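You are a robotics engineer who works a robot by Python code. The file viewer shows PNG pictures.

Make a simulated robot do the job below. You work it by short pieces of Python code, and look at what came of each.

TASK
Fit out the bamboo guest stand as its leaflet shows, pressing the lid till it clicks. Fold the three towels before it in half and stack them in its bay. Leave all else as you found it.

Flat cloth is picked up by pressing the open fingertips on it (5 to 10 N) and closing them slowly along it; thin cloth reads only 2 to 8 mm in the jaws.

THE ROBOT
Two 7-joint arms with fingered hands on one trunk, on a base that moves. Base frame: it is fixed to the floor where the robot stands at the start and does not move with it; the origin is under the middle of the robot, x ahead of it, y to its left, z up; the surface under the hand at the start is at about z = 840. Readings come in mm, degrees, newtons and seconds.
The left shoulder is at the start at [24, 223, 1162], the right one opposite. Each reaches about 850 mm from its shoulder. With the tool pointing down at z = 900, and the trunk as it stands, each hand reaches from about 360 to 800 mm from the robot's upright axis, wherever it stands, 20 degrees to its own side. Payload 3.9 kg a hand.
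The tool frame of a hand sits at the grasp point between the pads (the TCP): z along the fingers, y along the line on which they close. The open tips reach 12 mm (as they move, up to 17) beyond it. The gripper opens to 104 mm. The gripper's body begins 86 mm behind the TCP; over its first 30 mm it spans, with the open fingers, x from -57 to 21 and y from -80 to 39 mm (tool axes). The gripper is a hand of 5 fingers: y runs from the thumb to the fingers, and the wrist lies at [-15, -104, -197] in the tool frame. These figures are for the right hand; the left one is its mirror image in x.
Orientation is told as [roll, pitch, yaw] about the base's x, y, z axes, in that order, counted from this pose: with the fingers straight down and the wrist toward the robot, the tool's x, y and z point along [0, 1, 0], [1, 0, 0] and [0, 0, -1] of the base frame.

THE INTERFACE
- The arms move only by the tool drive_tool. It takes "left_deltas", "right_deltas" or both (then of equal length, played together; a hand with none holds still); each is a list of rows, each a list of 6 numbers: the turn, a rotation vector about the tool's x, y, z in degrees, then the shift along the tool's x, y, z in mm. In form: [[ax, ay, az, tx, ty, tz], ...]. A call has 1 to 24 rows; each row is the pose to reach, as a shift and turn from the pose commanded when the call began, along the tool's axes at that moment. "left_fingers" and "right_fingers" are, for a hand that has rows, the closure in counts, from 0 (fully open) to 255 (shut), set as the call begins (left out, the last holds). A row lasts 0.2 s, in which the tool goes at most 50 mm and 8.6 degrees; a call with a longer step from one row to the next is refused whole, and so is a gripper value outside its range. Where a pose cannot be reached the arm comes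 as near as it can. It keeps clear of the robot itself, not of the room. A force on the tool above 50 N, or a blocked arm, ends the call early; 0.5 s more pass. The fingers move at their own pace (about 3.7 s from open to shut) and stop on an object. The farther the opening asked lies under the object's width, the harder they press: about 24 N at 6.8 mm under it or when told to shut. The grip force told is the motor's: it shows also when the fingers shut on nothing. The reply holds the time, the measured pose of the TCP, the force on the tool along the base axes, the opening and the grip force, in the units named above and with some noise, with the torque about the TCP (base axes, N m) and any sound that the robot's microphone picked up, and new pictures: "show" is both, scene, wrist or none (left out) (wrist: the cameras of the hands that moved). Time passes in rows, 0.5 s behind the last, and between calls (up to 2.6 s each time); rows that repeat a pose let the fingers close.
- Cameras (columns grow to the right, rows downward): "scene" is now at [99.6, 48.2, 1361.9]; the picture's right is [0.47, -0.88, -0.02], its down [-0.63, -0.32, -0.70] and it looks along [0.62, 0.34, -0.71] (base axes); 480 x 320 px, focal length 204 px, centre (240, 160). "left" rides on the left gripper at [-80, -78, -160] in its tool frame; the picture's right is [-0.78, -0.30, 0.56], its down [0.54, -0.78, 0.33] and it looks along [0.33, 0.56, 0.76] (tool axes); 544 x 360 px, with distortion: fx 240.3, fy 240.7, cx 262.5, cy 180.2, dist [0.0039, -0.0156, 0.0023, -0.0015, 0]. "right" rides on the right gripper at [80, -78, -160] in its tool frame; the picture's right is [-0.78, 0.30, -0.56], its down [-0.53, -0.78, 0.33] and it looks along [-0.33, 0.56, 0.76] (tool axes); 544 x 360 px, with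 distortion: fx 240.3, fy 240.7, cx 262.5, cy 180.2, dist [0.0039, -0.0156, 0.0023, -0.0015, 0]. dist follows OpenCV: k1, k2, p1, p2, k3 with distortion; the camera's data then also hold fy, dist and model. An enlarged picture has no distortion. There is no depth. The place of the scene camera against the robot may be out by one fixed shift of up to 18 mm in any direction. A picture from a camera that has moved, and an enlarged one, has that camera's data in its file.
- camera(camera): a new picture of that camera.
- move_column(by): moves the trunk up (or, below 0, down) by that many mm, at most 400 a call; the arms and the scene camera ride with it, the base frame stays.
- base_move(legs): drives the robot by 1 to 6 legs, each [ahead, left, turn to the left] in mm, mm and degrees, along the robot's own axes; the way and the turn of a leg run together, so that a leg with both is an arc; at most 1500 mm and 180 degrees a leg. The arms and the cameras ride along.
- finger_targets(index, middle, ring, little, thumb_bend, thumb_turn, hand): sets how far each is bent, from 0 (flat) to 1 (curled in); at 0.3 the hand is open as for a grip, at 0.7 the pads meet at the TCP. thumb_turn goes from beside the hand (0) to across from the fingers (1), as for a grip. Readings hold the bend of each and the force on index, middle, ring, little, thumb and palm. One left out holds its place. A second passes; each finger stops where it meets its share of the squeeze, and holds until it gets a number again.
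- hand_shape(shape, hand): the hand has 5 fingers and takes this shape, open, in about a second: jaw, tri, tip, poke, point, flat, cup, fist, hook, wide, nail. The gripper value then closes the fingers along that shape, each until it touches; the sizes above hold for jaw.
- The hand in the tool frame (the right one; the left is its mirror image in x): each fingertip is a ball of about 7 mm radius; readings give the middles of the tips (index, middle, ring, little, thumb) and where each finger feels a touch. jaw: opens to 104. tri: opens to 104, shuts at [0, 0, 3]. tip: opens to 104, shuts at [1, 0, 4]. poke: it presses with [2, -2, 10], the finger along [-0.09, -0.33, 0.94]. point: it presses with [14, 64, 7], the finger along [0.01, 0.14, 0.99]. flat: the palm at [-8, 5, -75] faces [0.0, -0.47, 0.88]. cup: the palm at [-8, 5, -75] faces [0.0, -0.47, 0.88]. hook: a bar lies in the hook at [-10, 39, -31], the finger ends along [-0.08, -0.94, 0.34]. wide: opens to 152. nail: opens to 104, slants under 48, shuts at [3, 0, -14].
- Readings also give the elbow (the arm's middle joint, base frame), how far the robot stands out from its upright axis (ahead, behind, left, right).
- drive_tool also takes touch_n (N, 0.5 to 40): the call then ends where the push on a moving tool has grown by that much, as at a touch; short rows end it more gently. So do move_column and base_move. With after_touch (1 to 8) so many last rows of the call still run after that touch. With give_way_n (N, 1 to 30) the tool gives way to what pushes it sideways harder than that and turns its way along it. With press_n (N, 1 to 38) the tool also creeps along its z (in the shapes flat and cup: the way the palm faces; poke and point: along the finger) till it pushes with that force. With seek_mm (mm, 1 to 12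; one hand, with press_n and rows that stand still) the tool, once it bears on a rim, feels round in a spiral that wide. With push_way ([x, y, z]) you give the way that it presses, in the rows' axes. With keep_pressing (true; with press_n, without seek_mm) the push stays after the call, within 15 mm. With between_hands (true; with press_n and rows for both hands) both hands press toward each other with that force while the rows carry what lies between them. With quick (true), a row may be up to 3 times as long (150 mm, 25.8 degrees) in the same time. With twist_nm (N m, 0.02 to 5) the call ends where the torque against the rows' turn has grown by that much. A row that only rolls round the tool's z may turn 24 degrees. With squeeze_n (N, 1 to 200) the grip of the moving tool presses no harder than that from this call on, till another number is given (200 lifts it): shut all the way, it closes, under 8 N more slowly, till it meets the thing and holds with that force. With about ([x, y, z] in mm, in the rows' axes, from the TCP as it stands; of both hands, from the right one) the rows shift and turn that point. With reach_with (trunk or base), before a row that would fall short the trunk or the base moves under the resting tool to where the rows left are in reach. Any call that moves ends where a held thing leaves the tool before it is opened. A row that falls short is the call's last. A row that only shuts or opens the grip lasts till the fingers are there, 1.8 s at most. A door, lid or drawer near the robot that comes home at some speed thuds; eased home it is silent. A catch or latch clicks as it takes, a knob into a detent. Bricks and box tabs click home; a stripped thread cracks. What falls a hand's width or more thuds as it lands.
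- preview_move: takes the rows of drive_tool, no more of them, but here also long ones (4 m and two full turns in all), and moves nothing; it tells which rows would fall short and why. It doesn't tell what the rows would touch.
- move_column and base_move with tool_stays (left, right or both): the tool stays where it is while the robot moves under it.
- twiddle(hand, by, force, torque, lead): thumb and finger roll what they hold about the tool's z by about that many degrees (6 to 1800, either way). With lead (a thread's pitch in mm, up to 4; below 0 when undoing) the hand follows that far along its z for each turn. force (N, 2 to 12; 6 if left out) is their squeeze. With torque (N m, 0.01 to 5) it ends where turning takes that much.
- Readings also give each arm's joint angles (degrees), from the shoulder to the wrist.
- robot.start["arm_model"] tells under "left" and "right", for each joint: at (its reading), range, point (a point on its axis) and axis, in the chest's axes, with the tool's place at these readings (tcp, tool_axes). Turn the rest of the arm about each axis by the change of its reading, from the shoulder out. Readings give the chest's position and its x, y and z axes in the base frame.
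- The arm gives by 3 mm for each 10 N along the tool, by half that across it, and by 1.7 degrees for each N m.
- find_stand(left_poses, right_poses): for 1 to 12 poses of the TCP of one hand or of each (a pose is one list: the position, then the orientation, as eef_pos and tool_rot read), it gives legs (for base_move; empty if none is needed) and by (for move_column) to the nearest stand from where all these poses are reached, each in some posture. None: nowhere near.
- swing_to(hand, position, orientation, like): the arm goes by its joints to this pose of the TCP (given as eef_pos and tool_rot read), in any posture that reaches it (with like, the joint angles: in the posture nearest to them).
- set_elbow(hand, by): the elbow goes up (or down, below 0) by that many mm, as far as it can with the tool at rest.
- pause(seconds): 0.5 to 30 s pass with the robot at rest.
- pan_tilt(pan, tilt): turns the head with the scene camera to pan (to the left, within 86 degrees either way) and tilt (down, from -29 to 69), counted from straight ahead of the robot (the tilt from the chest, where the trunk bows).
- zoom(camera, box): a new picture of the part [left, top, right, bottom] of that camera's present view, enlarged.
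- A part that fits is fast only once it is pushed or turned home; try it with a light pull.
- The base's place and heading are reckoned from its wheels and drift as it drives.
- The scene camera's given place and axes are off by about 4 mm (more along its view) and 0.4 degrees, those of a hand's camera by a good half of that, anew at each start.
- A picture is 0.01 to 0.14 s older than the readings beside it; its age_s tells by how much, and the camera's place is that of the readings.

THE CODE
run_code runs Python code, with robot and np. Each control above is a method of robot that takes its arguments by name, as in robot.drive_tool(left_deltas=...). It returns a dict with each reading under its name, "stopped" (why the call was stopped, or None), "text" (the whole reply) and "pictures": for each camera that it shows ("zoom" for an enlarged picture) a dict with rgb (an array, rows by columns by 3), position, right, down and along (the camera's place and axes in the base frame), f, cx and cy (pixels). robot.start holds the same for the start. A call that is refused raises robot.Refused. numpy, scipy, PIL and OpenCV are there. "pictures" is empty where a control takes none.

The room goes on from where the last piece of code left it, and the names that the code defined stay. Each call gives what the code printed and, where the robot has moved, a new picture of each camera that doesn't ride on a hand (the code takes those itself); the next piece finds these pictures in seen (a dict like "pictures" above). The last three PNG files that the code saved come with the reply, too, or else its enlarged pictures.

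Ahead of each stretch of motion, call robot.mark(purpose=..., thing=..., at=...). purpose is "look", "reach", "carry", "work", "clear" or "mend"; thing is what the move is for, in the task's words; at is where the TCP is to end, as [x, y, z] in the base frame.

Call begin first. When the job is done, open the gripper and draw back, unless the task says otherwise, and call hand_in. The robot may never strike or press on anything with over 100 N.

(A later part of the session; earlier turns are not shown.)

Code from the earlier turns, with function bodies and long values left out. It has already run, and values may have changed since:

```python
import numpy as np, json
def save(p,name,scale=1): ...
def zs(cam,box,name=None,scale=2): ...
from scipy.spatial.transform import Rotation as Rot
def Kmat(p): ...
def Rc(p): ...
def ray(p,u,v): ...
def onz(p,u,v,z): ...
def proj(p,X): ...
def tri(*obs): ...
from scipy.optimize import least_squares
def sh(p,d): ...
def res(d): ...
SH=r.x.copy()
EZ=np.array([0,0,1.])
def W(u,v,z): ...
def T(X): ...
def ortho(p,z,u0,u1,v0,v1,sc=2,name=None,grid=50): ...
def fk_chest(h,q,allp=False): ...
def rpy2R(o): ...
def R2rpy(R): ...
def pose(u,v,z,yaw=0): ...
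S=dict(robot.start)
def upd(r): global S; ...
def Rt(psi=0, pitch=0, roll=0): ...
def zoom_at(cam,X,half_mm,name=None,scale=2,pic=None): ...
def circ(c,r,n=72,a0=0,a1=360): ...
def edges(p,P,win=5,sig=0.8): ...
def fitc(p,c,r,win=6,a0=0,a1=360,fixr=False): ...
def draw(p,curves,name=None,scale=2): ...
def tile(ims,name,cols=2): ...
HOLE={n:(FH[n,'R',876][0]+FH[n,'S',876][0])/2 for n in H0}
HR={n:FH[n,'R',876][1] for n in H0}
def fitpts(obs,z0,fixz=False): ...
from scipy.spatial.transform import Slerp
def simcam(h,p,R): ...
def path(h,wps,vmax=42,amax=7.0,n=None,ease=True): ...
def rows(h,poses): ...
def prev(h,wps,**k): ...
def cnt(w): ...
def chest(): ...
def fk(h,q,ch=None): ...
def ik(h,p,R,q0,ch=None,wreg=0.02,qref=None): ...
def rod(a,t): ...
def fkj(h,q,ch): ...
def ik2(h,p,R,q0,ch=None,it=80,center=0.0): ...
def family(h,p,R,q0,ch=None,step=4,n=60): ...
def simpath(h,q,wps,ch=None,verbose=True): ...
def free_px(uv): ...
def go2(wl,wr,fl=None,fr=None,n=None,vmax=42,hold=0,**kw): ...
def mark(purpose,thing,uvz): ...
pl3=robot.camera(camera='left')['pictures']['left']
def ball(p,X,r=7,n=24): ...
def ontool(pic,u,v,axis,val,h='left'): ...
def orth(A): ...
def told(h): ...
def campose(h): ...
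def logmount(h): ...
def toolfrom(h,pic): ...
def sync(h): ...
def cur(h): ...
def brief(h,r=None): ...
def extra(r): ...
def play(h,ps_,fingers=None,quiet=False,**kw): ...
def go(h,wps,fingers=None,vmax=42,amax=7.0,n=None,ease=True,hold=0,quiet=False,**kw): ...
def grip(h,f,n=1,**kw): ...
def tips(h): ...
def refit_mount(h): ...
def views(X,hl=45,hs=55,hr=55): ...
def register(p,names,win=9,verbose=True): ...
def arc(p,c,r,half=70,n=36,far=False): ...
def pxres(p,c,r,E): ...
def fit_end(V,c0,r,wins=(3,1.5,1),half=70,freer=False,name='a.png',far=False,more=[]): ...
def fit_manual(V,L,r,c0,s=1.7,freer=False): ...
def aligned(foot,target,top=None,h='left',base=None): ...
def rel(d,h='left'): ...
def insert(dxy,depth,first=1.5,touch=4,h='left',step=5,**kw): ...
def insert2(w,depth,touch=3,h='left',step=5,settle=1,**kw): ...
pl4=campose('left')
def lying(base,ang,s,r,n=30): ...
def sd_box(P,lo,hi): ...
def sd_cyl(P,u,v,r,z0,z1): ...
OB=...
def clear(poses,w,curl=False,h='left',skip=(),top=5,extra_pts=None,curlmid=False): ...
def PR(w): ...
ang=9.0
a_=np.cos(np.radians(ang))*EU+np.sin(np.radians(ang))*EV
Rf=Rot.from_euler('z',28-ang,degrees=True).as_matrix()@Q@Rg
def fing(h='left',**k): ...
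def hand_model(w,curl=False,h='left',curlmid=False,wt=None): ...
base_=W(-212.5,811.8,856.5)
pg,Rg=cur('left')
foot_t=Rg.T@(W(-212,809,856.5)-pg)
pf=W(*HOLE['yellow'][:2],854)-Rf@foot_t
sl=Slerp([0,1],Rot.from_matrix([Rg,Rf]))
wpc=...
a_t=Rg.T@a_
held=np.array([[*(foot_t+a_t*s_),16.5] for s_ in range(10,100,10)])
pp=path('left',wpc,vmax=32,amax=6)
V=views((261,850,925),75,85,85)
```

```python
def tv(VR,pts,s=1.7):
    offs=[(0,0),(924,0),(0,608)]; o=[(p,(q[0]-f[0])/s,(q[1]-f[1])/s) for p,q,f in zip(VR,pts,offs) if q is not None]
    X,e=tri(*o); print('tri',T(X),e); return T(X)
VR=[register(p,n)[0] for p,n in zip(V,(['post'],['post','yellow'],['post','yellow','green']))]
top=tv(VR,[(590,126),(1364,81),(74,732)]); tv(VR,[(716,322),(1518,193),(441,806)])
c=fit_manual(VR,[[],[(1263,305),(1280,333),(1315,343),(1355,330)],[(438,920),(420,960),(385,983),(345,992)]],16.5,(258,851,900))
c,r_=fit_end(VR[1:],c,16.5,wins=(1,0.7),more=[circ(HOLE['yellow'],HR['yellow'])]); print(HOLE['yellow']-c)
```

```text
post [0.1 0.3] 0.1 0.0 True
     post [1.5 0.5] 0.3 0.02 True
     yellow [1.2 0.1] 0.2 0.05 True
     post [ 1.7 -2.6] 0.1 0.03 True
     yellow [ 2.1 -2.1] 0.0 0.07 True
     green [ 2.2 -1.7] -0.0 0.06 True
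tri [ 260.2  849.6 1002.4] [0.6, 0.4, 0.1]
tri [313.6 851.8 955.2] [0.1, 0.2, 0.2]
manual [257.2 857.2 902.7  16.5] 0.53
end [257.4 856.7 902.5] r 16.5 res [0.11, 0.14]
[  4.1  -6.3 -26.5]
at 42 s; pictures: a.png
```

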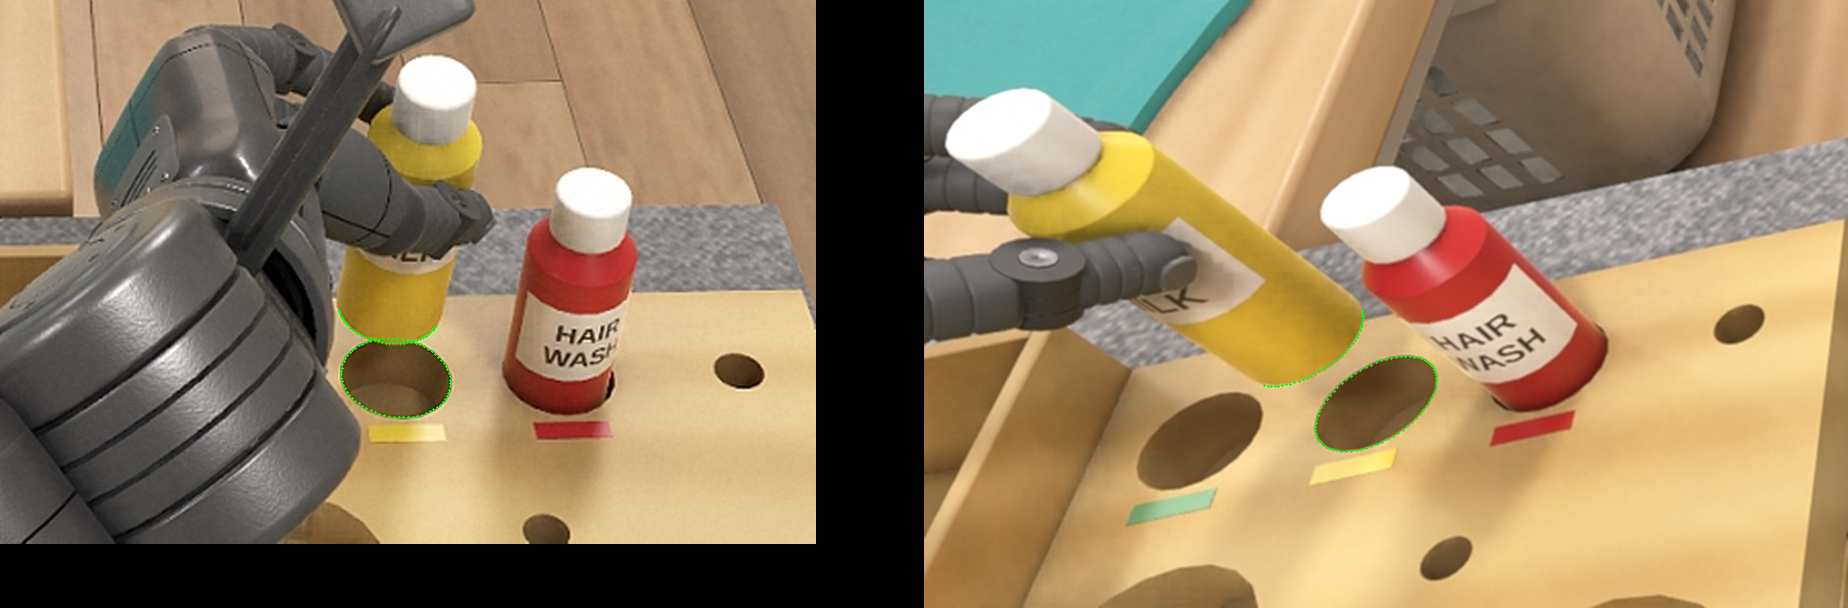

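```python
sync('left'); w=aligned(c,[*HOLE['yellow'][:2],879.5],top=top); print(w[0])
clear([(W(*w[0])-EZ*25.5,w[1])],30,True); clear([(W(*w[0])-EZ*25.5,w[1])],43,True)
mark('carry','yellow bottle',w[0])
r=go('left',[w],vmax=12,amax=2.5)
V=views((261,850,915),75,70,70); VR=[register(p,n,verbose=False)[0] for p,n in zip(V,(['post'],['post'],['post','green']))]
c,r_=fit_end(VR[1:],[*HOLE['yellow'][:2],879.5],16.5,wins=(1.5,1,0.7),more=[]); print(HOLE['yellow']-c)
```

```text
[260.4 848.6 944.1]
clearance [((-0.1, 'little', 0), 'wallR'), ((10.4, 'little', 0), 'deck'), ((21.1, 'thumb', 0), 'red'), ((31.3, 'middle', 0), 'wallB'), ((46.4, 'little', 0), 'table')]
clearance [((-0.1, 'little', 0), 'wallR'), ((10.4, 'little', 0), 'deck'), ((20.9, 'thumb', 0), 'red'), ((28.9, 'middle', 0), 'wallB'), ((46.4, 'little', 0), 'table')]
left t 43.5 uvz [260.1 848.9 944.4] rpy [-56.6   4.2  31.1] F [-0.8 -1.7 -0.9] M [-0.05 -0.22 -0.02] w 28.8 ff 8.4 [4.0, 4.6, 0.1, 0.1, 9.0, 0.1] stop None
   cam-derived [259.8 848.8 944. ] cmd [260.4 848.6 944.1]
  > left_touch: [[-7.6, 17.0, 2.9], [11.2, 17.5, 5.3], -, -, [-0.5, -15.4, 4.8]]
end [261.5 850.3 880.4] r 16.5 res [0.11, 0.11]
[-0.   0.1 -4.4]
at 44 s; pictures: scene, a.png
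```

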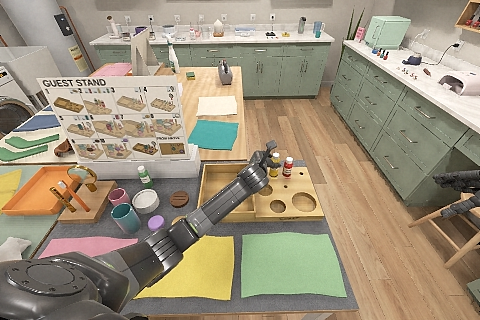

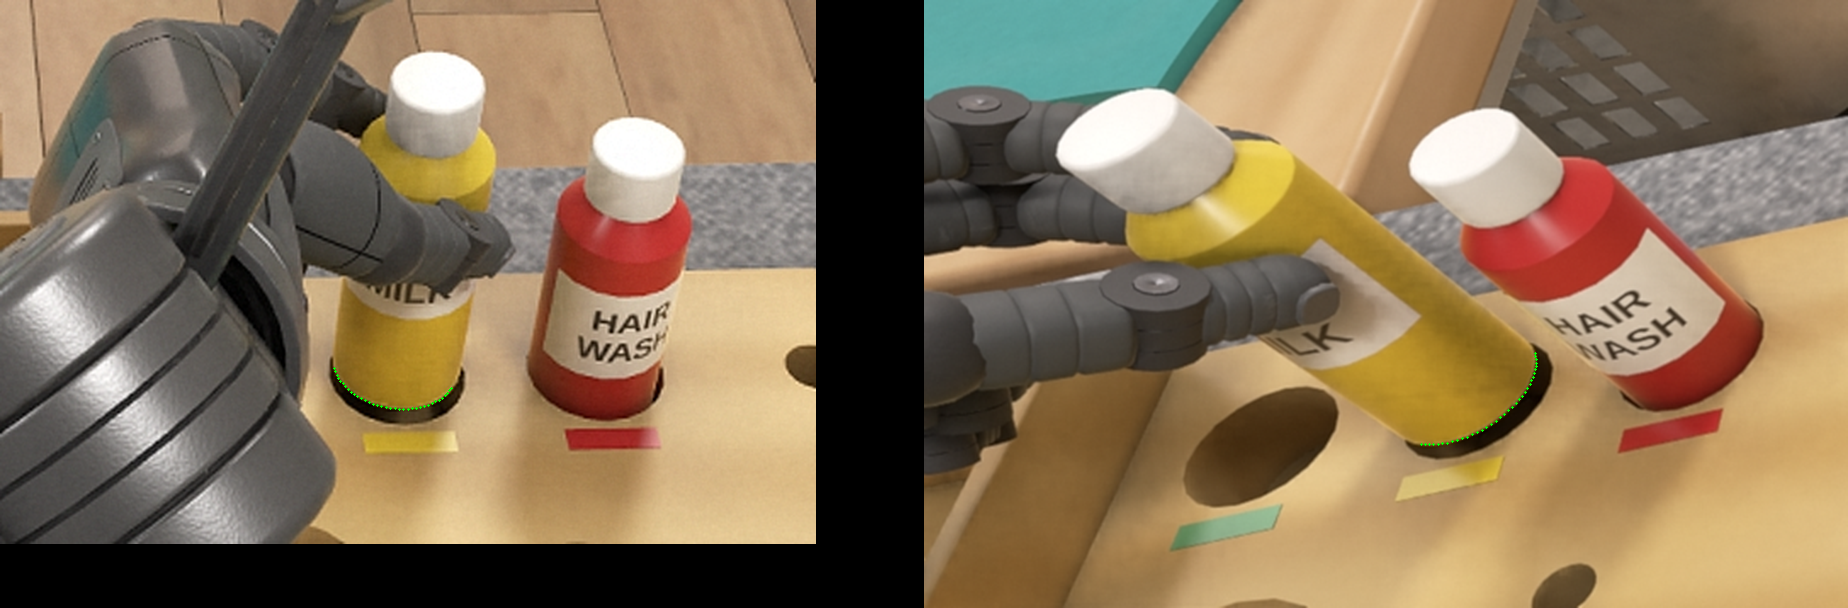

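```python
sync('left'); mark('carry','yellow bottle',rel((0,0,-26))[0])
r=insert((0,0),27,first=4,touch=3)
V=views((261,850,915),75,70,70); tile([draw(p,[],scale=1.2) for p in V],'a.png',3)
```

```text
left t 45.6 uvz [260.6 848.7 919.8] rpy [-56.6   4.2  31. ] F [-0.6 -1.9  0.4] M [-0.04 -0.22  0.02] w 28.8 ff 8.9 [4.1, 4.6, 0.0, 0.0, 9.3, 0.1] stop stopped in row 6 (left hand): the force on the tool changed by as much as was asked; the commanded pose now lies on the row's line, as far along as the tool got
   cam-derived [260.2 848.4 919.5] cmd [260.2 848.4 919.5]
  > left_touch: [[-6.8, 16.4, 3.7], [10.6, 17.4, 4.5], -, -, [1.0, -16.2, 3.4]]
  > stopped in row 6 (left hand): the force on the tool changed by as much as was asked; the commanded pose now lies on the row's line, as far along as the tool got
at 46 s; pictures: scene, a.png
```

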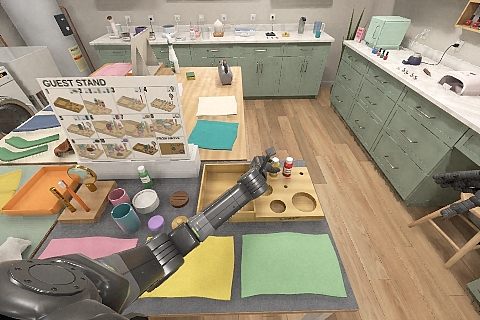

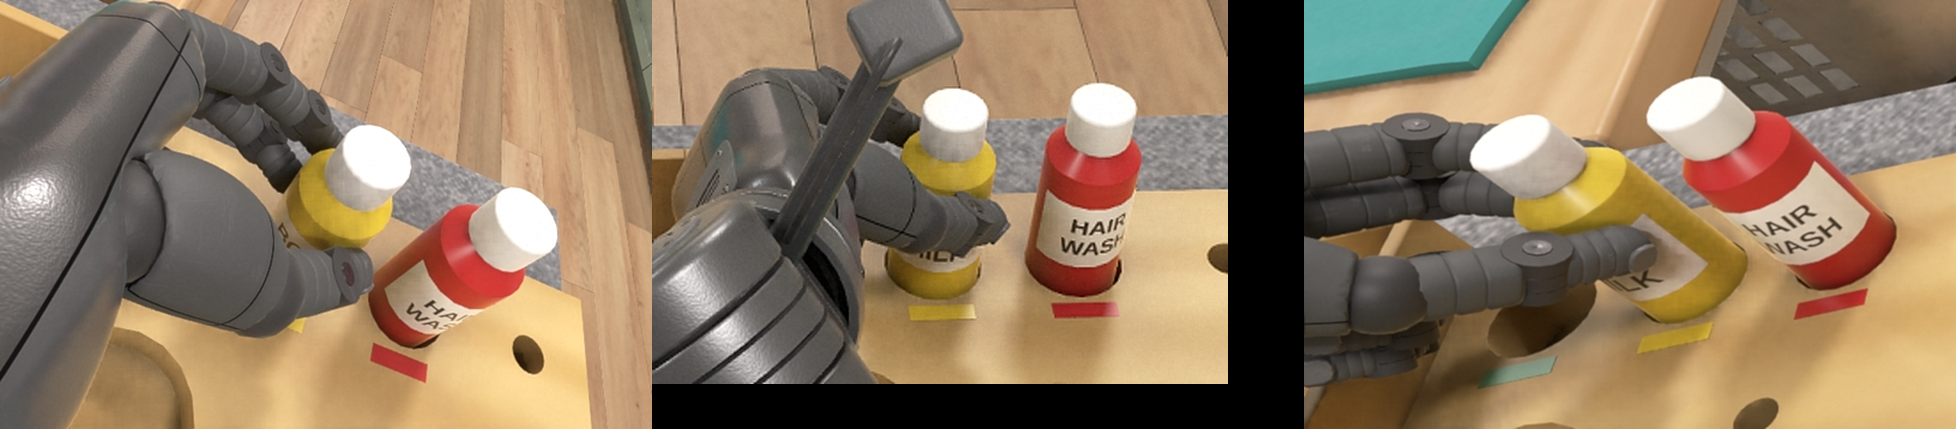

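```python
ZF=sh(zs('scene',[90,95,200,168]),SH); save(ZF,'a.png',2.5)
```

```text
at 46 s; pictures: a.png
```

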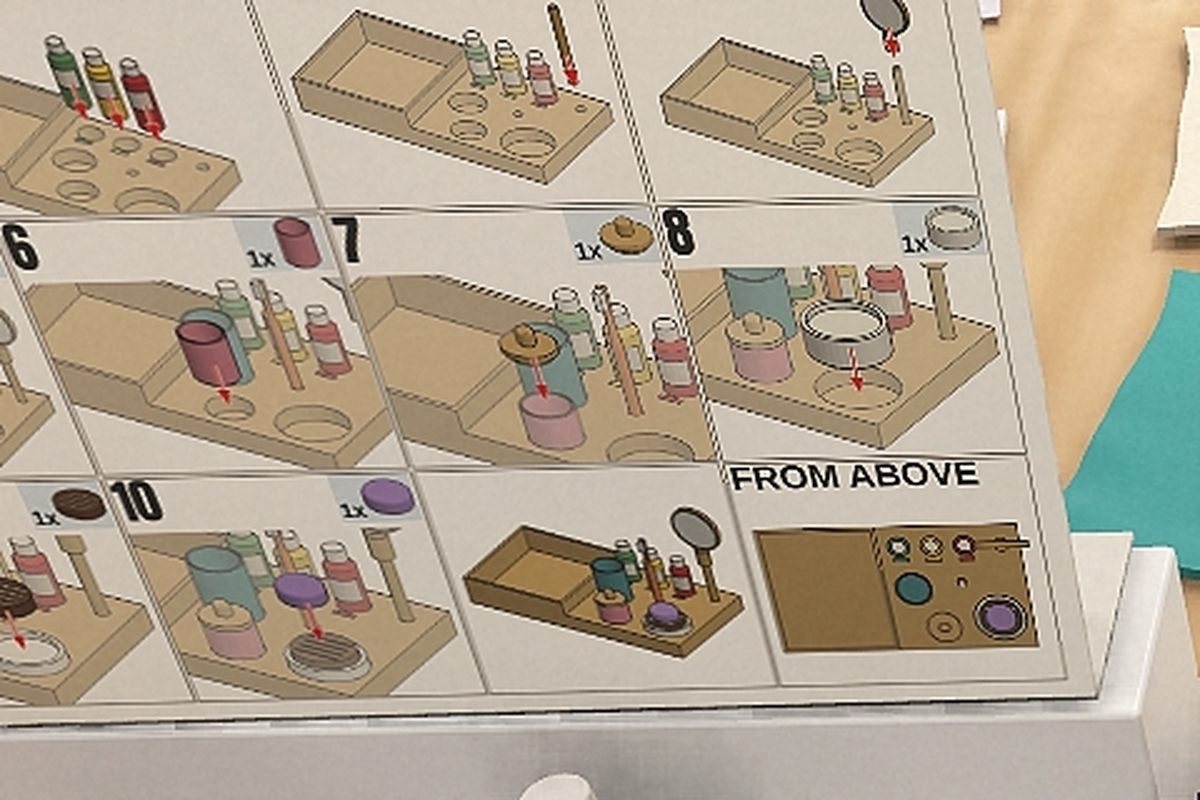

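```python
for n,o in {'3478':[(pl4,112/2.5,256/2.5),(ZF,657/2.5,205/2.5)],'8r':[(pl4,568/2.5,261/2.5),(ZF,1023/2.5,456/2.5)],'BR':[(pl4,757/2.5,430/2.5),(ZF,1100/2.5,696/2.5)],'10/11 top':[(pl3,416/1.75,163/1.75),(ZF,412/2.5,469/2.5)],'10/11 bot':[(pl3,516/1.75,272/1.75),(ZF,490/2.5,692/2.5)],'boxcorner':[(pl4,792/2.5,422/2.5),(ZF,1138/2.5,715/2.5)]}.items():
    X,e=tri(*o); print(n,T(X),e)
OB['yellow']=('c',261.5,850.4,16.5,854,955)
OB['box']=('b',(-470,872,840),(-46,990,938))
for psi,rol,pit in ((50,-15,0),(45,-15,2),(55,-12,2),(40,-15,3)):
    R=Rt(psi,pit,rol); p=W(-238,834.5,932)-R@np.array([2.2,1,3.5]); print(psi,rol,T(p),end=' '); clear([(p,R)],36,skip=('green',))
    p=W(208.4,850.4,946)-R@np.array([2.2,1,3.5]); clear([(p,R)],36,skip=('green',)); print(ik2('left',p,R,[50,10,-47,62,12,-85,100])[0].round())
```

```text
3478 [-171.1  906.8 1123. ] [0.5, 0.5]
8r [ -73.   896.4 1033.5] [1.3, 1.3]
BR [-56.1 859.3 958.4] [0.7, 0.7]
10/11 top [-270.9  887.8 1038.4] [0.5, 0.5]
10/11 bot [-271.2  874.4  951.2] [0.2, 0.2]
boxcorner [-48.2 873.5 936.1] [0.4, 0.4]
50 -15 [-236.5  834.8  936. ] clearance [((6.4, 'index', 0), 'leaflet'), ((7.7, 'index', 0), 'box'), ((9.1, 'index', 0), 'leaflet1'), ((23.3, 'index', 0), 'leaflet2'), ((52.4, 'little', 0), 'jar')]
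clearance [((10.7, 'thumb', 0), 'yellow'), ((33.8, 'ring', 0), 'wallR'), ((41.8, 'middle', 0), 'wallB'), ((58.5, 'thumb', 0), 'red'), ((59.9, 'ring', 0), 'deck')]
[  53.   18.  -45.   72.    5. -102.  109.]
45 -15 [-236.3  834.6  935.9] clearance [((5.0, 'index', 0), 'leaflet'), ((6.8, 'index', 0), 'box'), ((7.6, 'index', 0), 'leaflet1'), ((22.1, 'index', 0), 'leaflet2'), ((53.5, 'thumb', 0), 'dish')]
clearance [((13.2, 'thumb', 0), 'yellow'), ((34.6, 'ring', 0), 'wallR'), ((41.6, 'middle', 0), 'wallB'), ((60.7, 'ring', 0), 'deck'), ((60.9, 'thumb', 0), 'red')]
[  52.   20.  -47.   74.    5. -100.  106.]
55 -12 [-236.3  835.   935.8] clearance [((8.1, 'index', 0), 'leaflet'), ((9.2, 'index', 0), 'box'), ((10.9, 'index', 0), 'leaflet1'), ((24.1, 'index', 0), 'leaflet2'), ((50.9, 'little', 0), 'jar')]
clearance [((7.3, 'thumb', 0), 'yellow'), ((35.7, 'middle', 0), 'wallR'), ((43.4, 'index', 0), 'wallB'), ((54.3, 'thumb', 0), 'red'), ((61.3, 'middle', 0), 'deck')]
[  55.   15.  -46.   65.    4. -106.  111.]
40 -15 [-236.3  834.4  935.9] clearance [((3.7, 'index', 0), 'leaflet'), ((5.9, 'index', 0), 'box'), ((6.0, 'index', 0), 'leaflet1'), ((20.8, 'index', 0), 'leaflet2'), ((52.4, 'thumb', 0), 'dish')]
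clearance [((15.5, 'thumb', 0), 'yellow'), ((35.0, 'ring', 0), 'wallR'), ((41.2, 'middle', 0), 'wallB'), ((61.1, 'ring', 0), 'deck'), ((63.7, 'thumb', 0), 'red')]
[ 51.  22. -47.  77.   6. -97. 103.]
at 46 s; pictures: none, as the robot has not moved
```

```python
OB['leaflet']=('b',(-480,873,934),(-60,900,960)); OB['leaflet1']=('b',(-480,875.5,960),(-60,900,1000)); OB['leaflet2']=('b',(-480,882,1000),(-60,930,1060)); OB['leaflet3']=('b',(-480,892,1060),(-60,930,1290))
mark('clear','yellow bottle',(240,830,1000))
r=fing(index=0.51,middle=0.51,thumb_bend=0.52); sync('left')
Rgr=Rt(52,2,-14); pgr=W(-238,834.5,932)-Rgr@np.array([2.2,1,3.5])
p0,R0_=cur('left'); sl=Slerp([0,1],Rot.from_matrix([R0_,Rgr]))
wp=[(T(p0+W(-6,-4,30)),R0_),(T(p0+W(-35,-25,90)),sl(0.1).as_matrix()),((50,790,1045),sl(0.5).as_matrix()),((-170,795,1035),sl(0.95).as_matrix()),(T(pgr+W(0,-12,50)),Rgr)]
pp=path('left',wp,vmax=38); print(len(pp)); clear(pp[1:],47); clear(pp[:3],47,True); prev('left',wp+[(T(pgr),Rgr)])
simpath('left',np.array(S['left_joint angles']),[(tuple(np.round(a).tolist()),b) for a,b in wp+[(T(pgr),Rgr)]])
```

```text
left t 46.9 uvz [260.3 848.9 919.5] rpy [-56.6   4.2  31.1] F [-0.7 -1.9  0. ] M [-0.04 -0.18  0.01] w 48.6 ff 0.1 [0.1, 0.1, 0.0, 0.1, 0.0, 0.0] stop None
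  > left_mean force: [-2.04, -0.42, 0.04]
  > right_mean force: [-0.35, -0.07, 1.24]
   bend [0.51, 0.51, 1.0, 1.0, 0.51, 1.0] tips [[-6.7, 32.1, 3.1], [10.9, 31.7, 4.0], [24.5, -10.0, -62.9], [36.9, -9.7, -66.7], [4.3, -30.8, 2.8]]
17
clearance [((12.5, 'middle', 0), 'yellow'), ((19.8, 'index', 15), 'leaflet1'), ((24.7, 'index', 15), 'leaflet2'), ((28.6, 'index', 15), 'leaflet'), ((35.0, 'middle', 15), 'green')]
clearance [((5.9, 'index', 0), 'yellow'), ((15.4, 'little', 0), 'wallR'), ((25.2, 'thumb', 0), 'red'), ((29.2, 'little', 0), 'deck'), ((40.3, 'middle', 0), 'wallB')]
17 every row is in reach
left fingertips at the last pose, as now bent (base frame): [[626.0, 641.0, 936.0], [610.0, 643.0, 932.0], [574.0, 604.0, 992.0], [562.0, 606.0, 993.0], [607.0, 580.0, 933.0]]
    (254.0, 844.0, 949.0) [ 24.  19. -25.  92. -10. -56. 114.] err 0.0 elbow [-78. 489. 989.]
    (225.0, 823.0, 1009.0) [ 26.  23. -23. 105.  -5. -73. 109.] err 0.0 elbow [-92. 503. 999.]
    (50, 790, 1045) [ 19.  41.  -8. 123.  12. -99. 100.] err 0.0 elbow [-195.  505. 1036.]
    (-170, 795, 1035) [ -4.  57.  20. 116.  25. -99.  86.] err 0.0 elbow [-301.  456. 1095.]
    (-236.0, 823.0, 986.0) [-10.  56.  24. 103.  23. -86.  80.] err 0.0 elbow [-306.  439. 1090.]
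    (-236.0, 835.0, 936.0) [ -8.  53.  18.  97.  19. -79.  81.] err 0.0 elbow [-296.  438. 1076.]
at 47 s; pictures: scene
```

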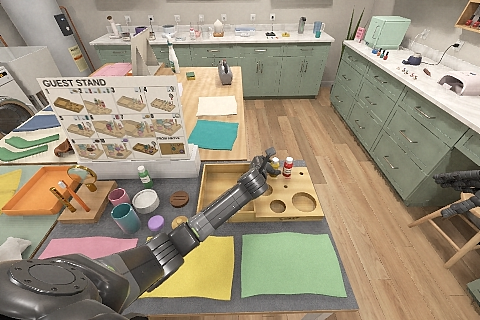

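```python
mark('reach','green bottle',wp[-1][0])
r=go('left',wp,fingers=cnt(46),vmax=38); print(S['left_fingertips'],S['left_joint angles'])
ZL=zoom_at('left',W(-238,834,905),60); ZS=zoom_at('scene',W(-238,834,930),85)
tile([draw(p,[circ((-238,834.5,840),16.5),circ((-238,834.5,940),11.7)],scale=1.7) for p in (ZL,ZS)],'a.png')
```

```text
left t 51.0 uvz [-238.   821.9  987.6] rpy [-13.7  -1.8  52. ] F [ 0.1 -0.8  0.2] M [ 0.04 -0.09 -0.02] w 46.2 ff 0.0 [0.0, 0.1, 0.0, 0.0, 0.0, 0.0] stop None
   cam-derived [-237.8  821.7  987.3] cmd [-236.3  822.8  985.9]
[[-6.6, 29.5, 4.1], [11.4, 30.2, 3.9], [28.3, 31.0, -0.1], [42.5, 33.0, -12.3], [-0.2, -31.8, 2.8]] [-8.1, 54.5, 24.4, 104.0, 22.0, -88.0, 77.5]
at 51 s; pictures: scene, a.png
```

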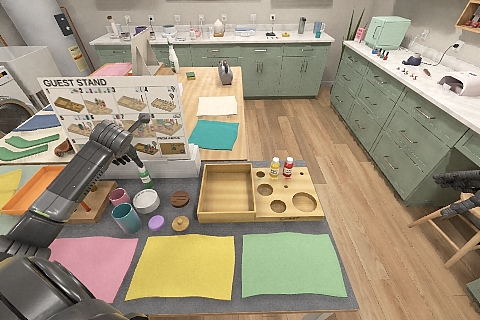

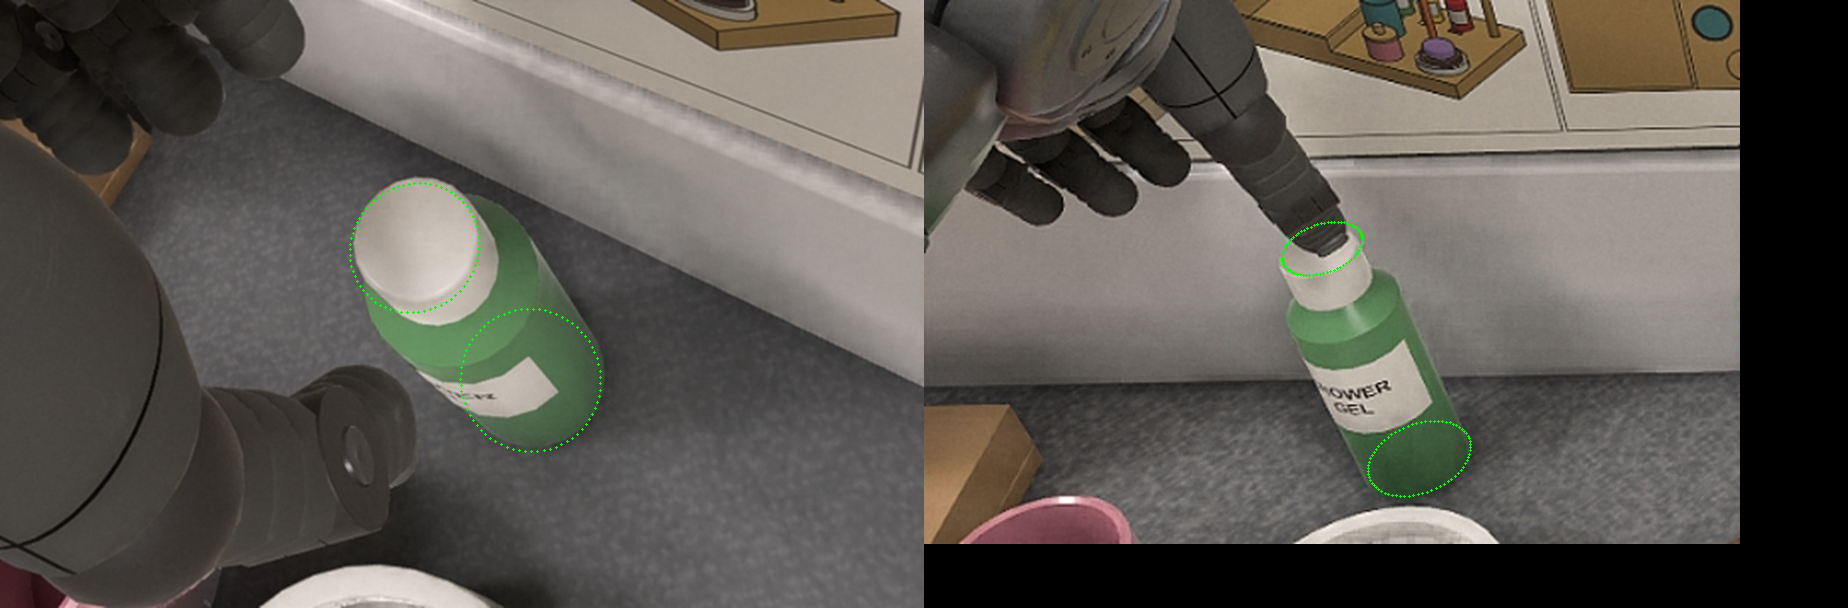

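```python
sync('left'); pgr=W(-238,835.2,932)-Rgr@np.array([2.2,1,3.5])
mark('reach','green bottle',T(pgr))
r=go('left',[(T(pgr+W(0,-1.5,24)),Rgr),(T(pgr),Rgr)],fingers=cnt(36),vmax=14,touch_n=5)
if not r['stopped']:
    r=fing(index=0.75,middle=0.75,thumb_bend=0.75)
ZL=zoom_at('left',W(-238,834,905),60); ZS=zoom_at('scene',W(-238,834,930),85)
tile([draw(p,[circ((-238,835.2,840),16.5),circ((-238,835.2,940),11.7)],scale=1.7) for p in (ZL,ZS)],'a.png')
```

```text
left t 53.7 uvz [-235.8  835.6  936.2] rpy [-14.  -2.  52.] F [-0.3 -0.7  0.3] M [-0.02 -0.1  -0.05] w 35.4 ff 0.2 [0.0, 0.0, 0.0, 0.0, 0.0, 0.0] stop None
   cam-derived [-235.7  835.3  936. ] cmd [-236.3  835.5  935.9]
left t 55.6 uvz [-234.6  835.6  936.3] rpy [-14.  -2.  52.] F [ 0.2 -1.1  0.5] M [ 0.03 -0.14 -0.04] w 15.8 ff 9.4 [4.4, 5.4, 0.0, 0.1, 9.2, 0.1] stop None
  > left_mean force: [-0.7, -0.5, 0.52]
  > left_touch: [[-5.2, 10.8, 2.7], [9.2, 11.3, 1.6], -, -, [-0.5, -8.7, 3.7]]
  > right_mean force: [-0.4, 0.01, 1.4]
   bend [0.64, 0.65, 0.56, 0.56, 0.66, 1.0] tips [[-7.3, 16.3, 2.8], [11.6, 16.2, 2.4], [27.9, 25.9, -0.8], [42.9, 27.8, -11.6], [-0.2, -14.4, 3.2]]
at 56 s; pictures: scene, a.png
```

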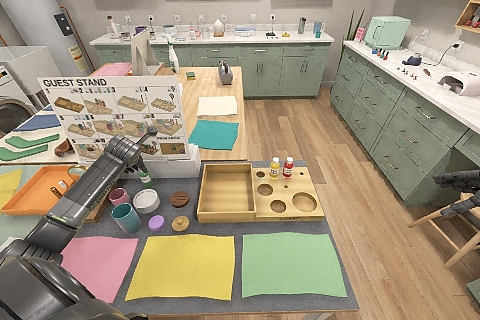

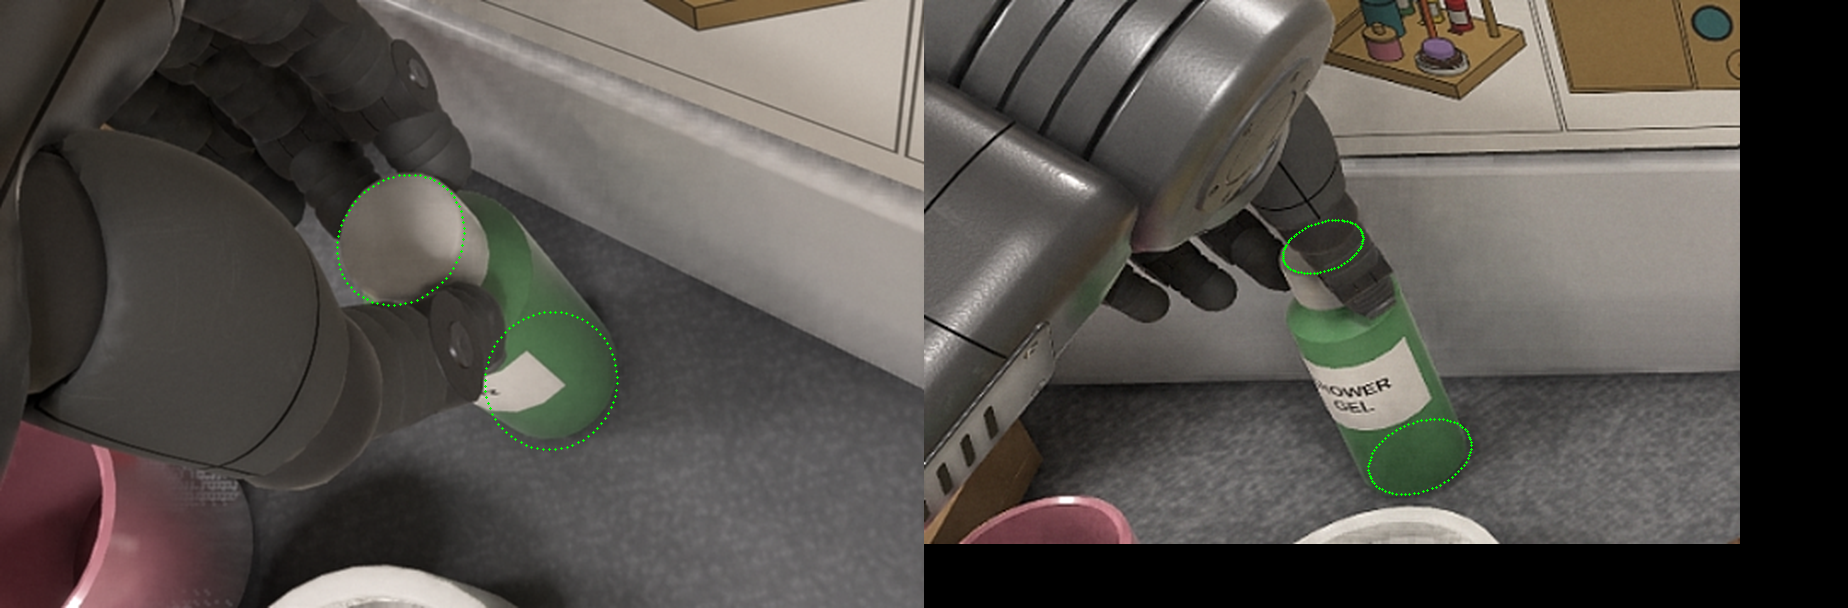

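```python
sync('left'); p0,R0_=cur('left'); foot_t=R0_.T@(W(-239,837,840)-p0)
pf=W(*HOLE['green'][:2],888)-Rgr@foot_t+W(1.5,1,0)
wp=[(T(p0+W(0,-3,50)),Rgr),((-205,805,1045),Rgr),((-50,790,1055),Rgr),((130,820,1045),Rgr),(T(pf+W(-4,-2,32)),Rgr),(T(pf),Rgr)]
held=np.array([[*(foot_t+R0_.T@EZ*s_),16.5] for s_ in range(16,80,10)])
pp=path('left',wp,vmax=40); clear(pp,20,skip=('green',),extra_pts=held); prev('left',wp)
mark('carry','green bottle',wp[-1][0])
r=go('left',wp,vmax=40); print(S['left_joint angles'],T(S['left_elbow']))
V=views((208,850,915),65,75,80); tile([draw(p,[],scale=1.7) for p in V],'a.png')
```

```text
clearance [((10.8, 'index', 0), 'leaflet1'), ((11.5, 'held', 15), 'deck'), ((13.8, 'index', 0), 'leaflet'), ((15.5, 'held', 15), 'wallR'), ((18.5, 'held', 15), 'yellow')]
15 every row is in reach
left fingertips at the last pose, as now bent (base frame): [[859.0, 240.0, 982.0], [842.0, 243.0, 978.0], [826.0, 255.0, 976.0], [809.0, 259.0, 985.0], [848.0, 211.0, 978.0]]
left t 60.0 uvz [214.3 852.2 982.5] rpy [-13.8  -2.1  52.2] F [-0.1 -0.8 -0.6] M [ 0.02 -0.11 -0.04] w 15.6 ff 9.8 [4.2, 5.6, 0.1, 0.1, 9.1, 0.1] stop None
   cam-derived [214.5 852.2 982. ] cmd [214.6 849.7 984. ]
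  > left_touch: [[-4.8, 10.8, 2.7], [9.4, 12.8, 2.0], -, -, [1.3, -9.1, 2.6]]
[67.6, 22.8, -68.5, 70.2, 25.9, -104.1, 121.7] [ -18.4  620.7 1155. ]
at 60 s; pictures: scene, a.png
```

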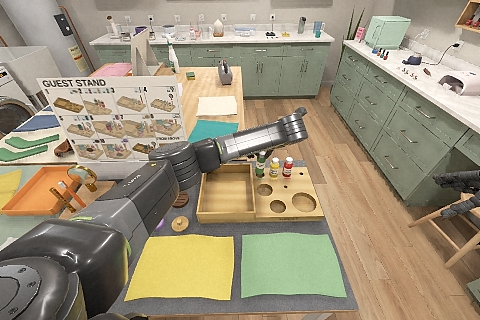

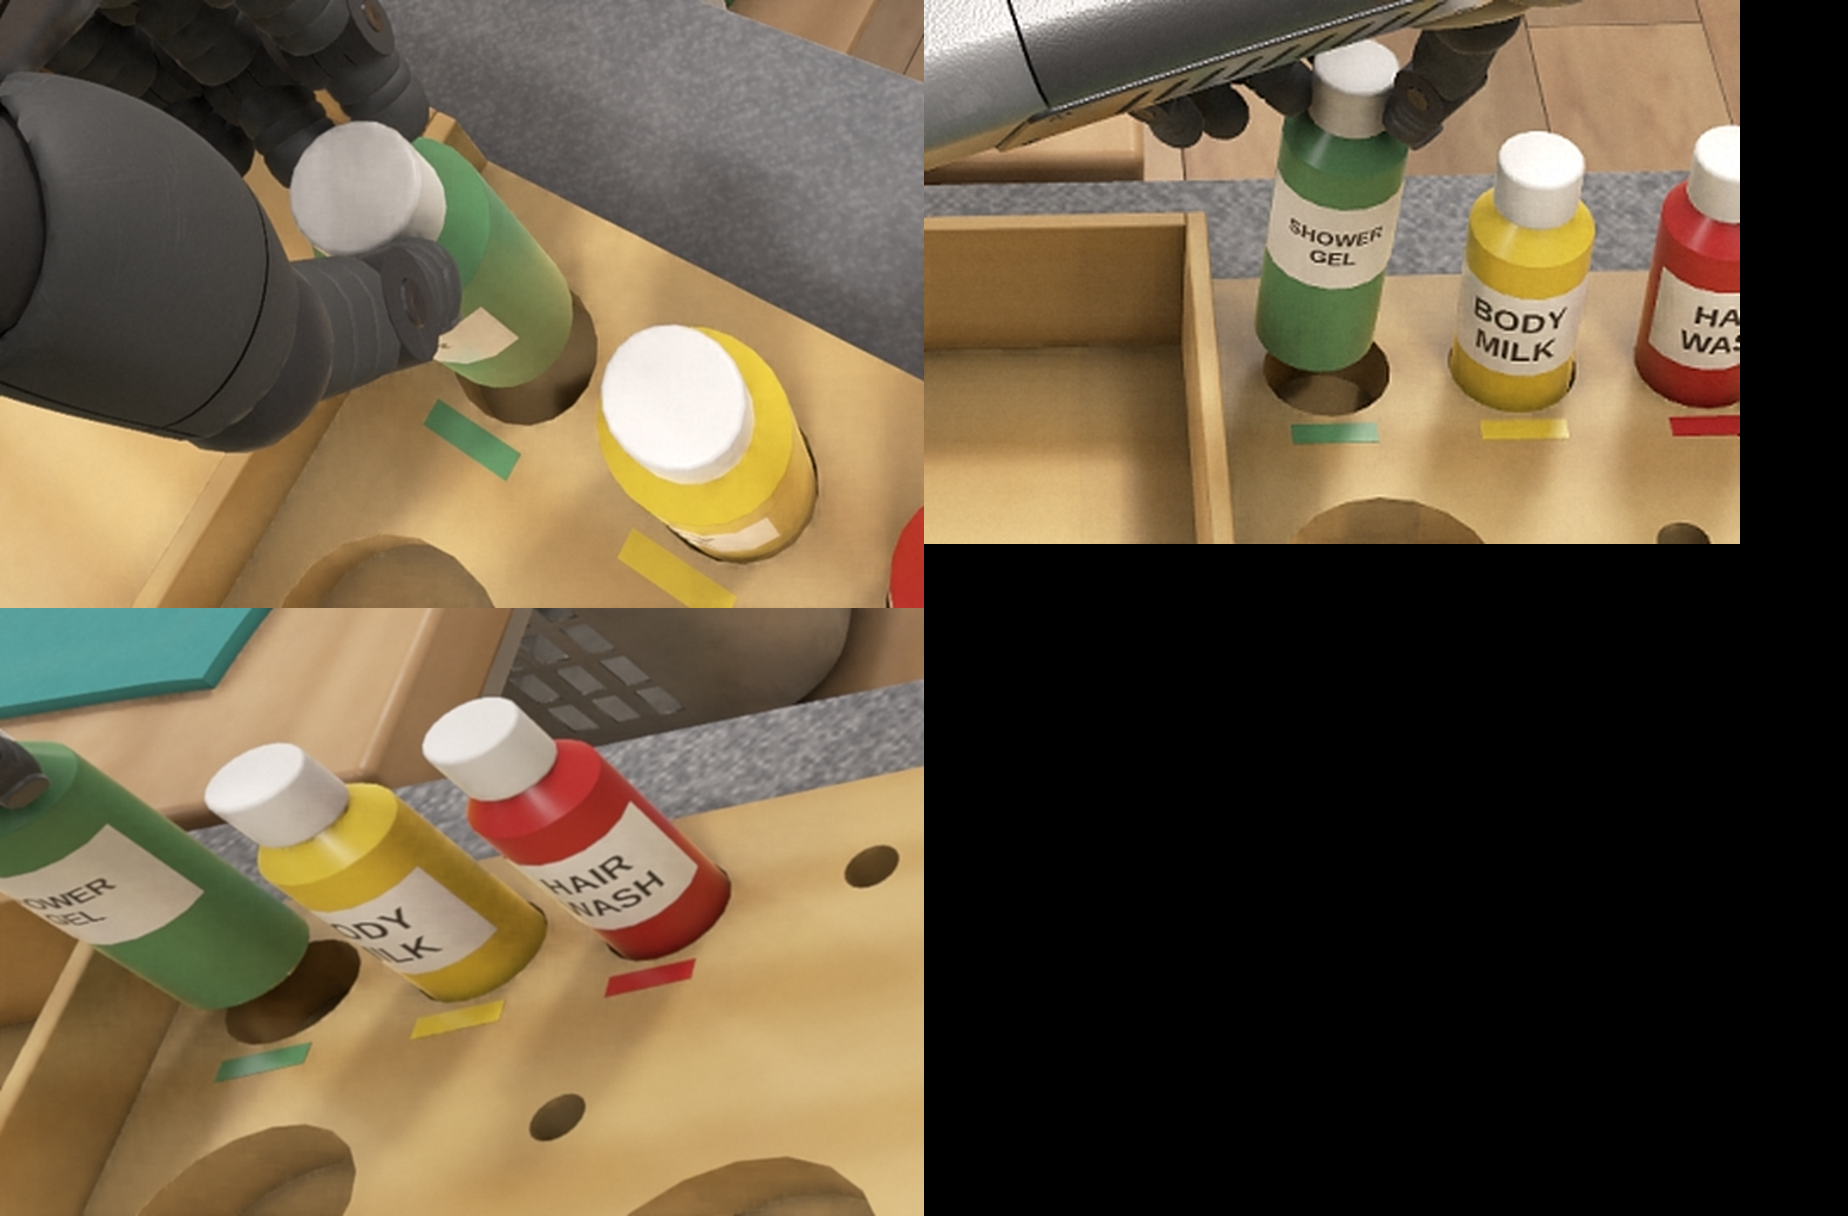

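```python
def reg_arc(p,n,half=65,win=4.0,z=None,r=None,verbose=True):
    c=HOLE[n].copy(); r=r or HR[n]; k=p['f']/np.linalg.norm(W(*c)-p['position'])
    for w in (win,1.2,0.8):
        E=edges(p,arc(p,c,r,half),max(2.5,w*k)); Q=np.array([T(onz(p,u,v,c[2]))[:2] for u,v,_ in E])
        f=least_squares(lambda x:np.linalg.norm(Q-x,axis=1)-r,c[:2],loss='cauchy',f_scale=0.3); c[:2]=f.x
    if verbose: print('    reg',n,(c-HOLE[n])[:2],round(float(np.median(np.abs(f.fun))),2))
    return sh(p,-W(*(c-HOLE[n])))
VR=[reg_arc(p,'green') for p in V]
c=fit_manual(VR,[[(570,300),(565,345),(535,378),(490,387)],[(1257,335),(1275,362),(1315,372),(1360,357)],[(308,925),(295,968),(260,997),(220,1008)]],16.5,(205,852,888))
c,r_=fit_end(VR,c,16.5,wins=(1,0.7),more=[circ(HOLE['green'],HR['green'])]); print(HOLE['green']-c)
top=tv(VR,[(355,187),(1355,68),None])
```

```text
reg green [2.7 1.4] 0.05
    reg green [ 0.7 -0.6] 0.06
    reg green [ 2.1 -1.6] 0.08
manual [204.4 853.7 888.8  16.5] 0.59
end [204.8 853.6 889.3] r 16.5 res [0.1, 0.12, 0.35]
[  3.6  -3.3 -13.3]
tri [209.1 851.1 988.5] [0.7, 0.7]
at 60 s; pictures: a.png
```

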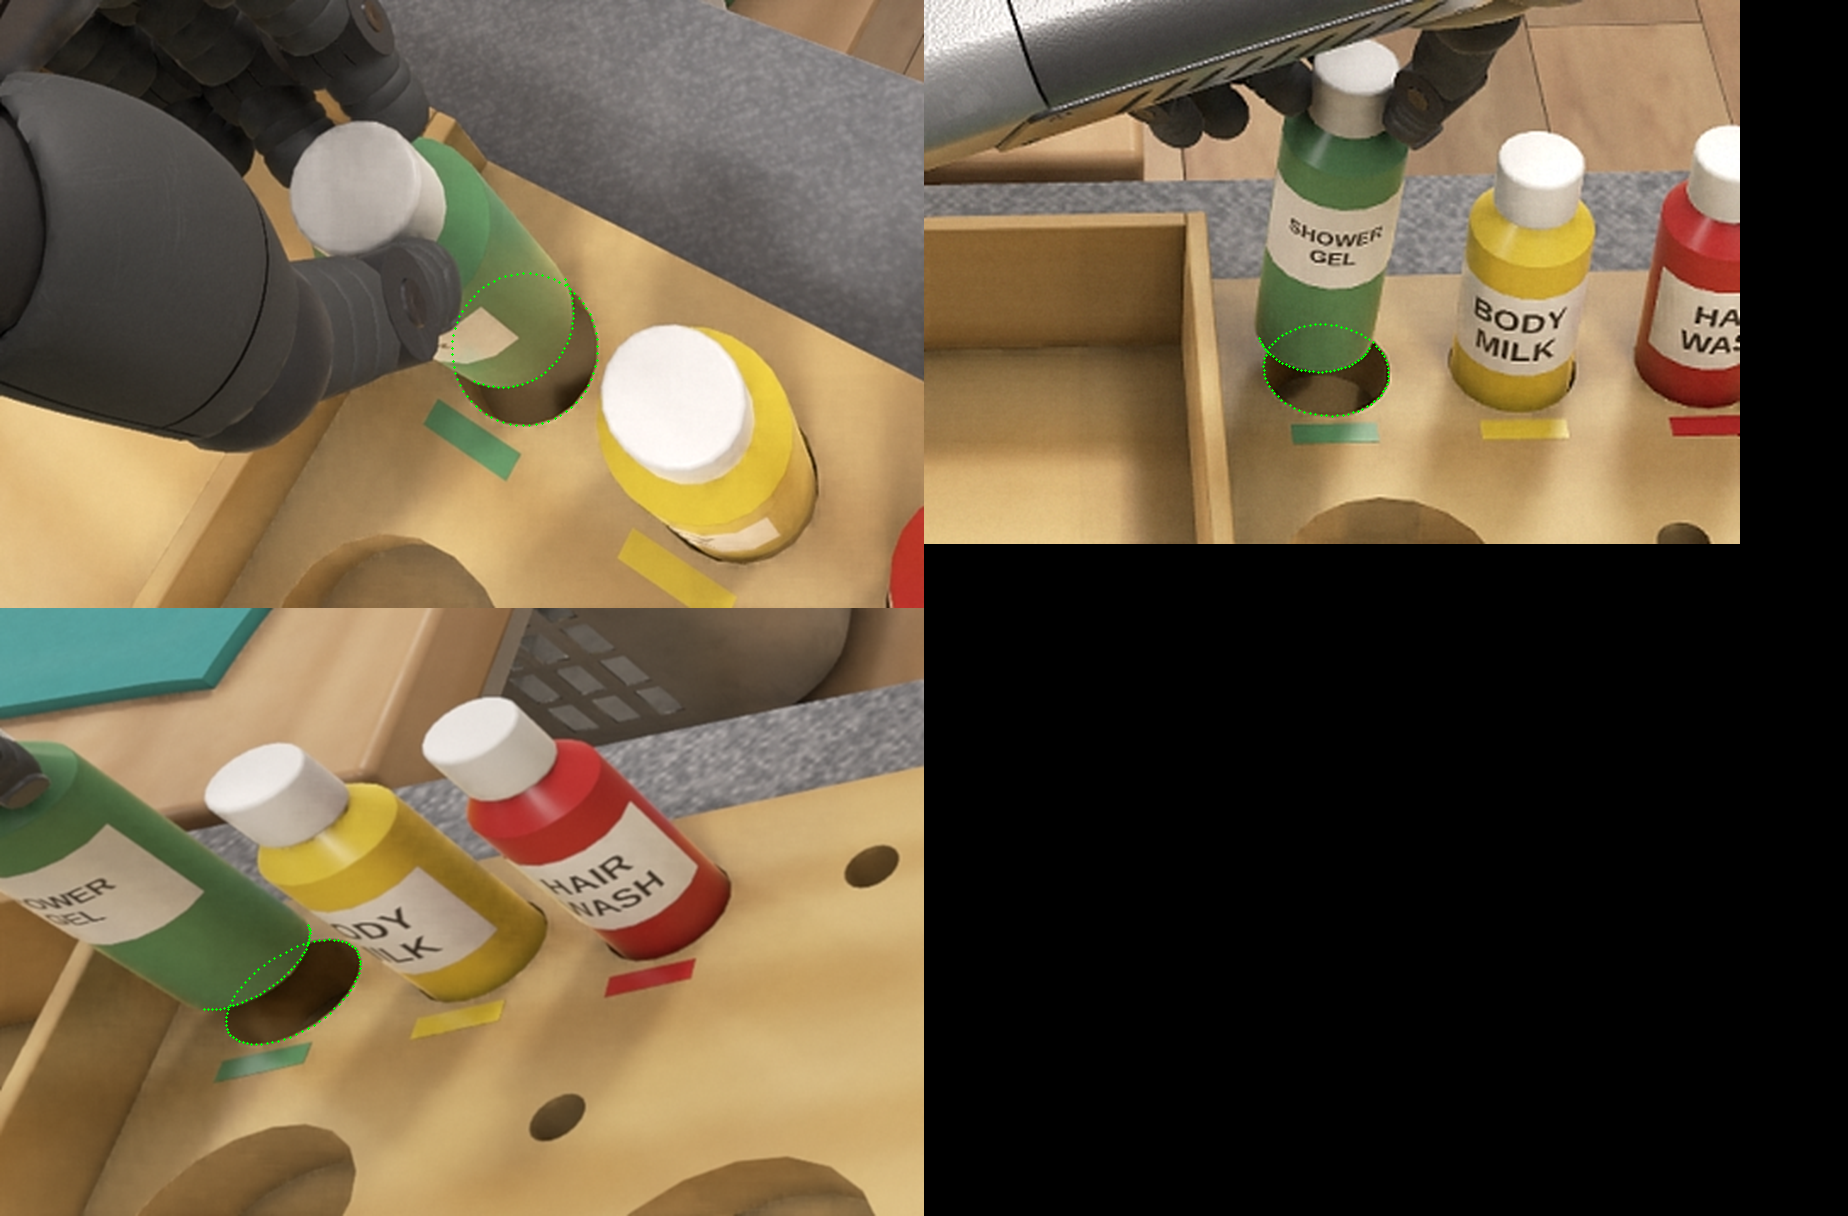

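```python
def insert3(w,depth,touch=3,h='left',step=5,n0=2,**kw):
    ps_=path(h,[w],n=n0,ease=False); p,R=ps_[-1]; n=int(np.ceil(depth/step))
    ps_+=[(p-EZ*1.0,R)]+[(p-EZ*(1+(depth-1)*(i+1)/n),R) for i in range(n)]
    return play(h,ps_,touch_n=touch,**kw)
sync('left'); w=aligned(c,[*HOLE['green'][:2],882],top=top); print(w[0])
mark('carry','green bottle',w[0]-[0,0,28])
r=insert3(w,31)
V=views((208,850,915),65,75,80); tile([draw(p,[],scale=1.2) for p in V],'a.png',3)
```

```text
[214.  851.3 975.1]
left t 62.8 uvz [214.2 851.4 948.5] rpy [-14.1   0.8  52.3] F [-0.2 -0.8  0.6] M [-0.01 -0.1  -0.04] w 15.6 ff 9.6 [4.3, 5.8, 0.0, 0.0, 9.1, 0.1] stop stopped in row 10 (left hand): the force on the tool changed by as much as was asked; the commanded pose now lies on the row's line, as far along as the tool got
   cam-derived [214.3 851.2 948.2] cmd [214.3 851.2 948.2]
  > left_touch: [[-4.7, 11.6, 2.2], [8.7, 11.4, 2.3], -, -, [1.9, -9.2, 3.9]]
  > stopped in row 10 (left hand): the force on the tool changed by as much as was asked; the commanded pose now lies on the row's line, as far along as the tool got
at 63 s; pictures: scene, a.png
```

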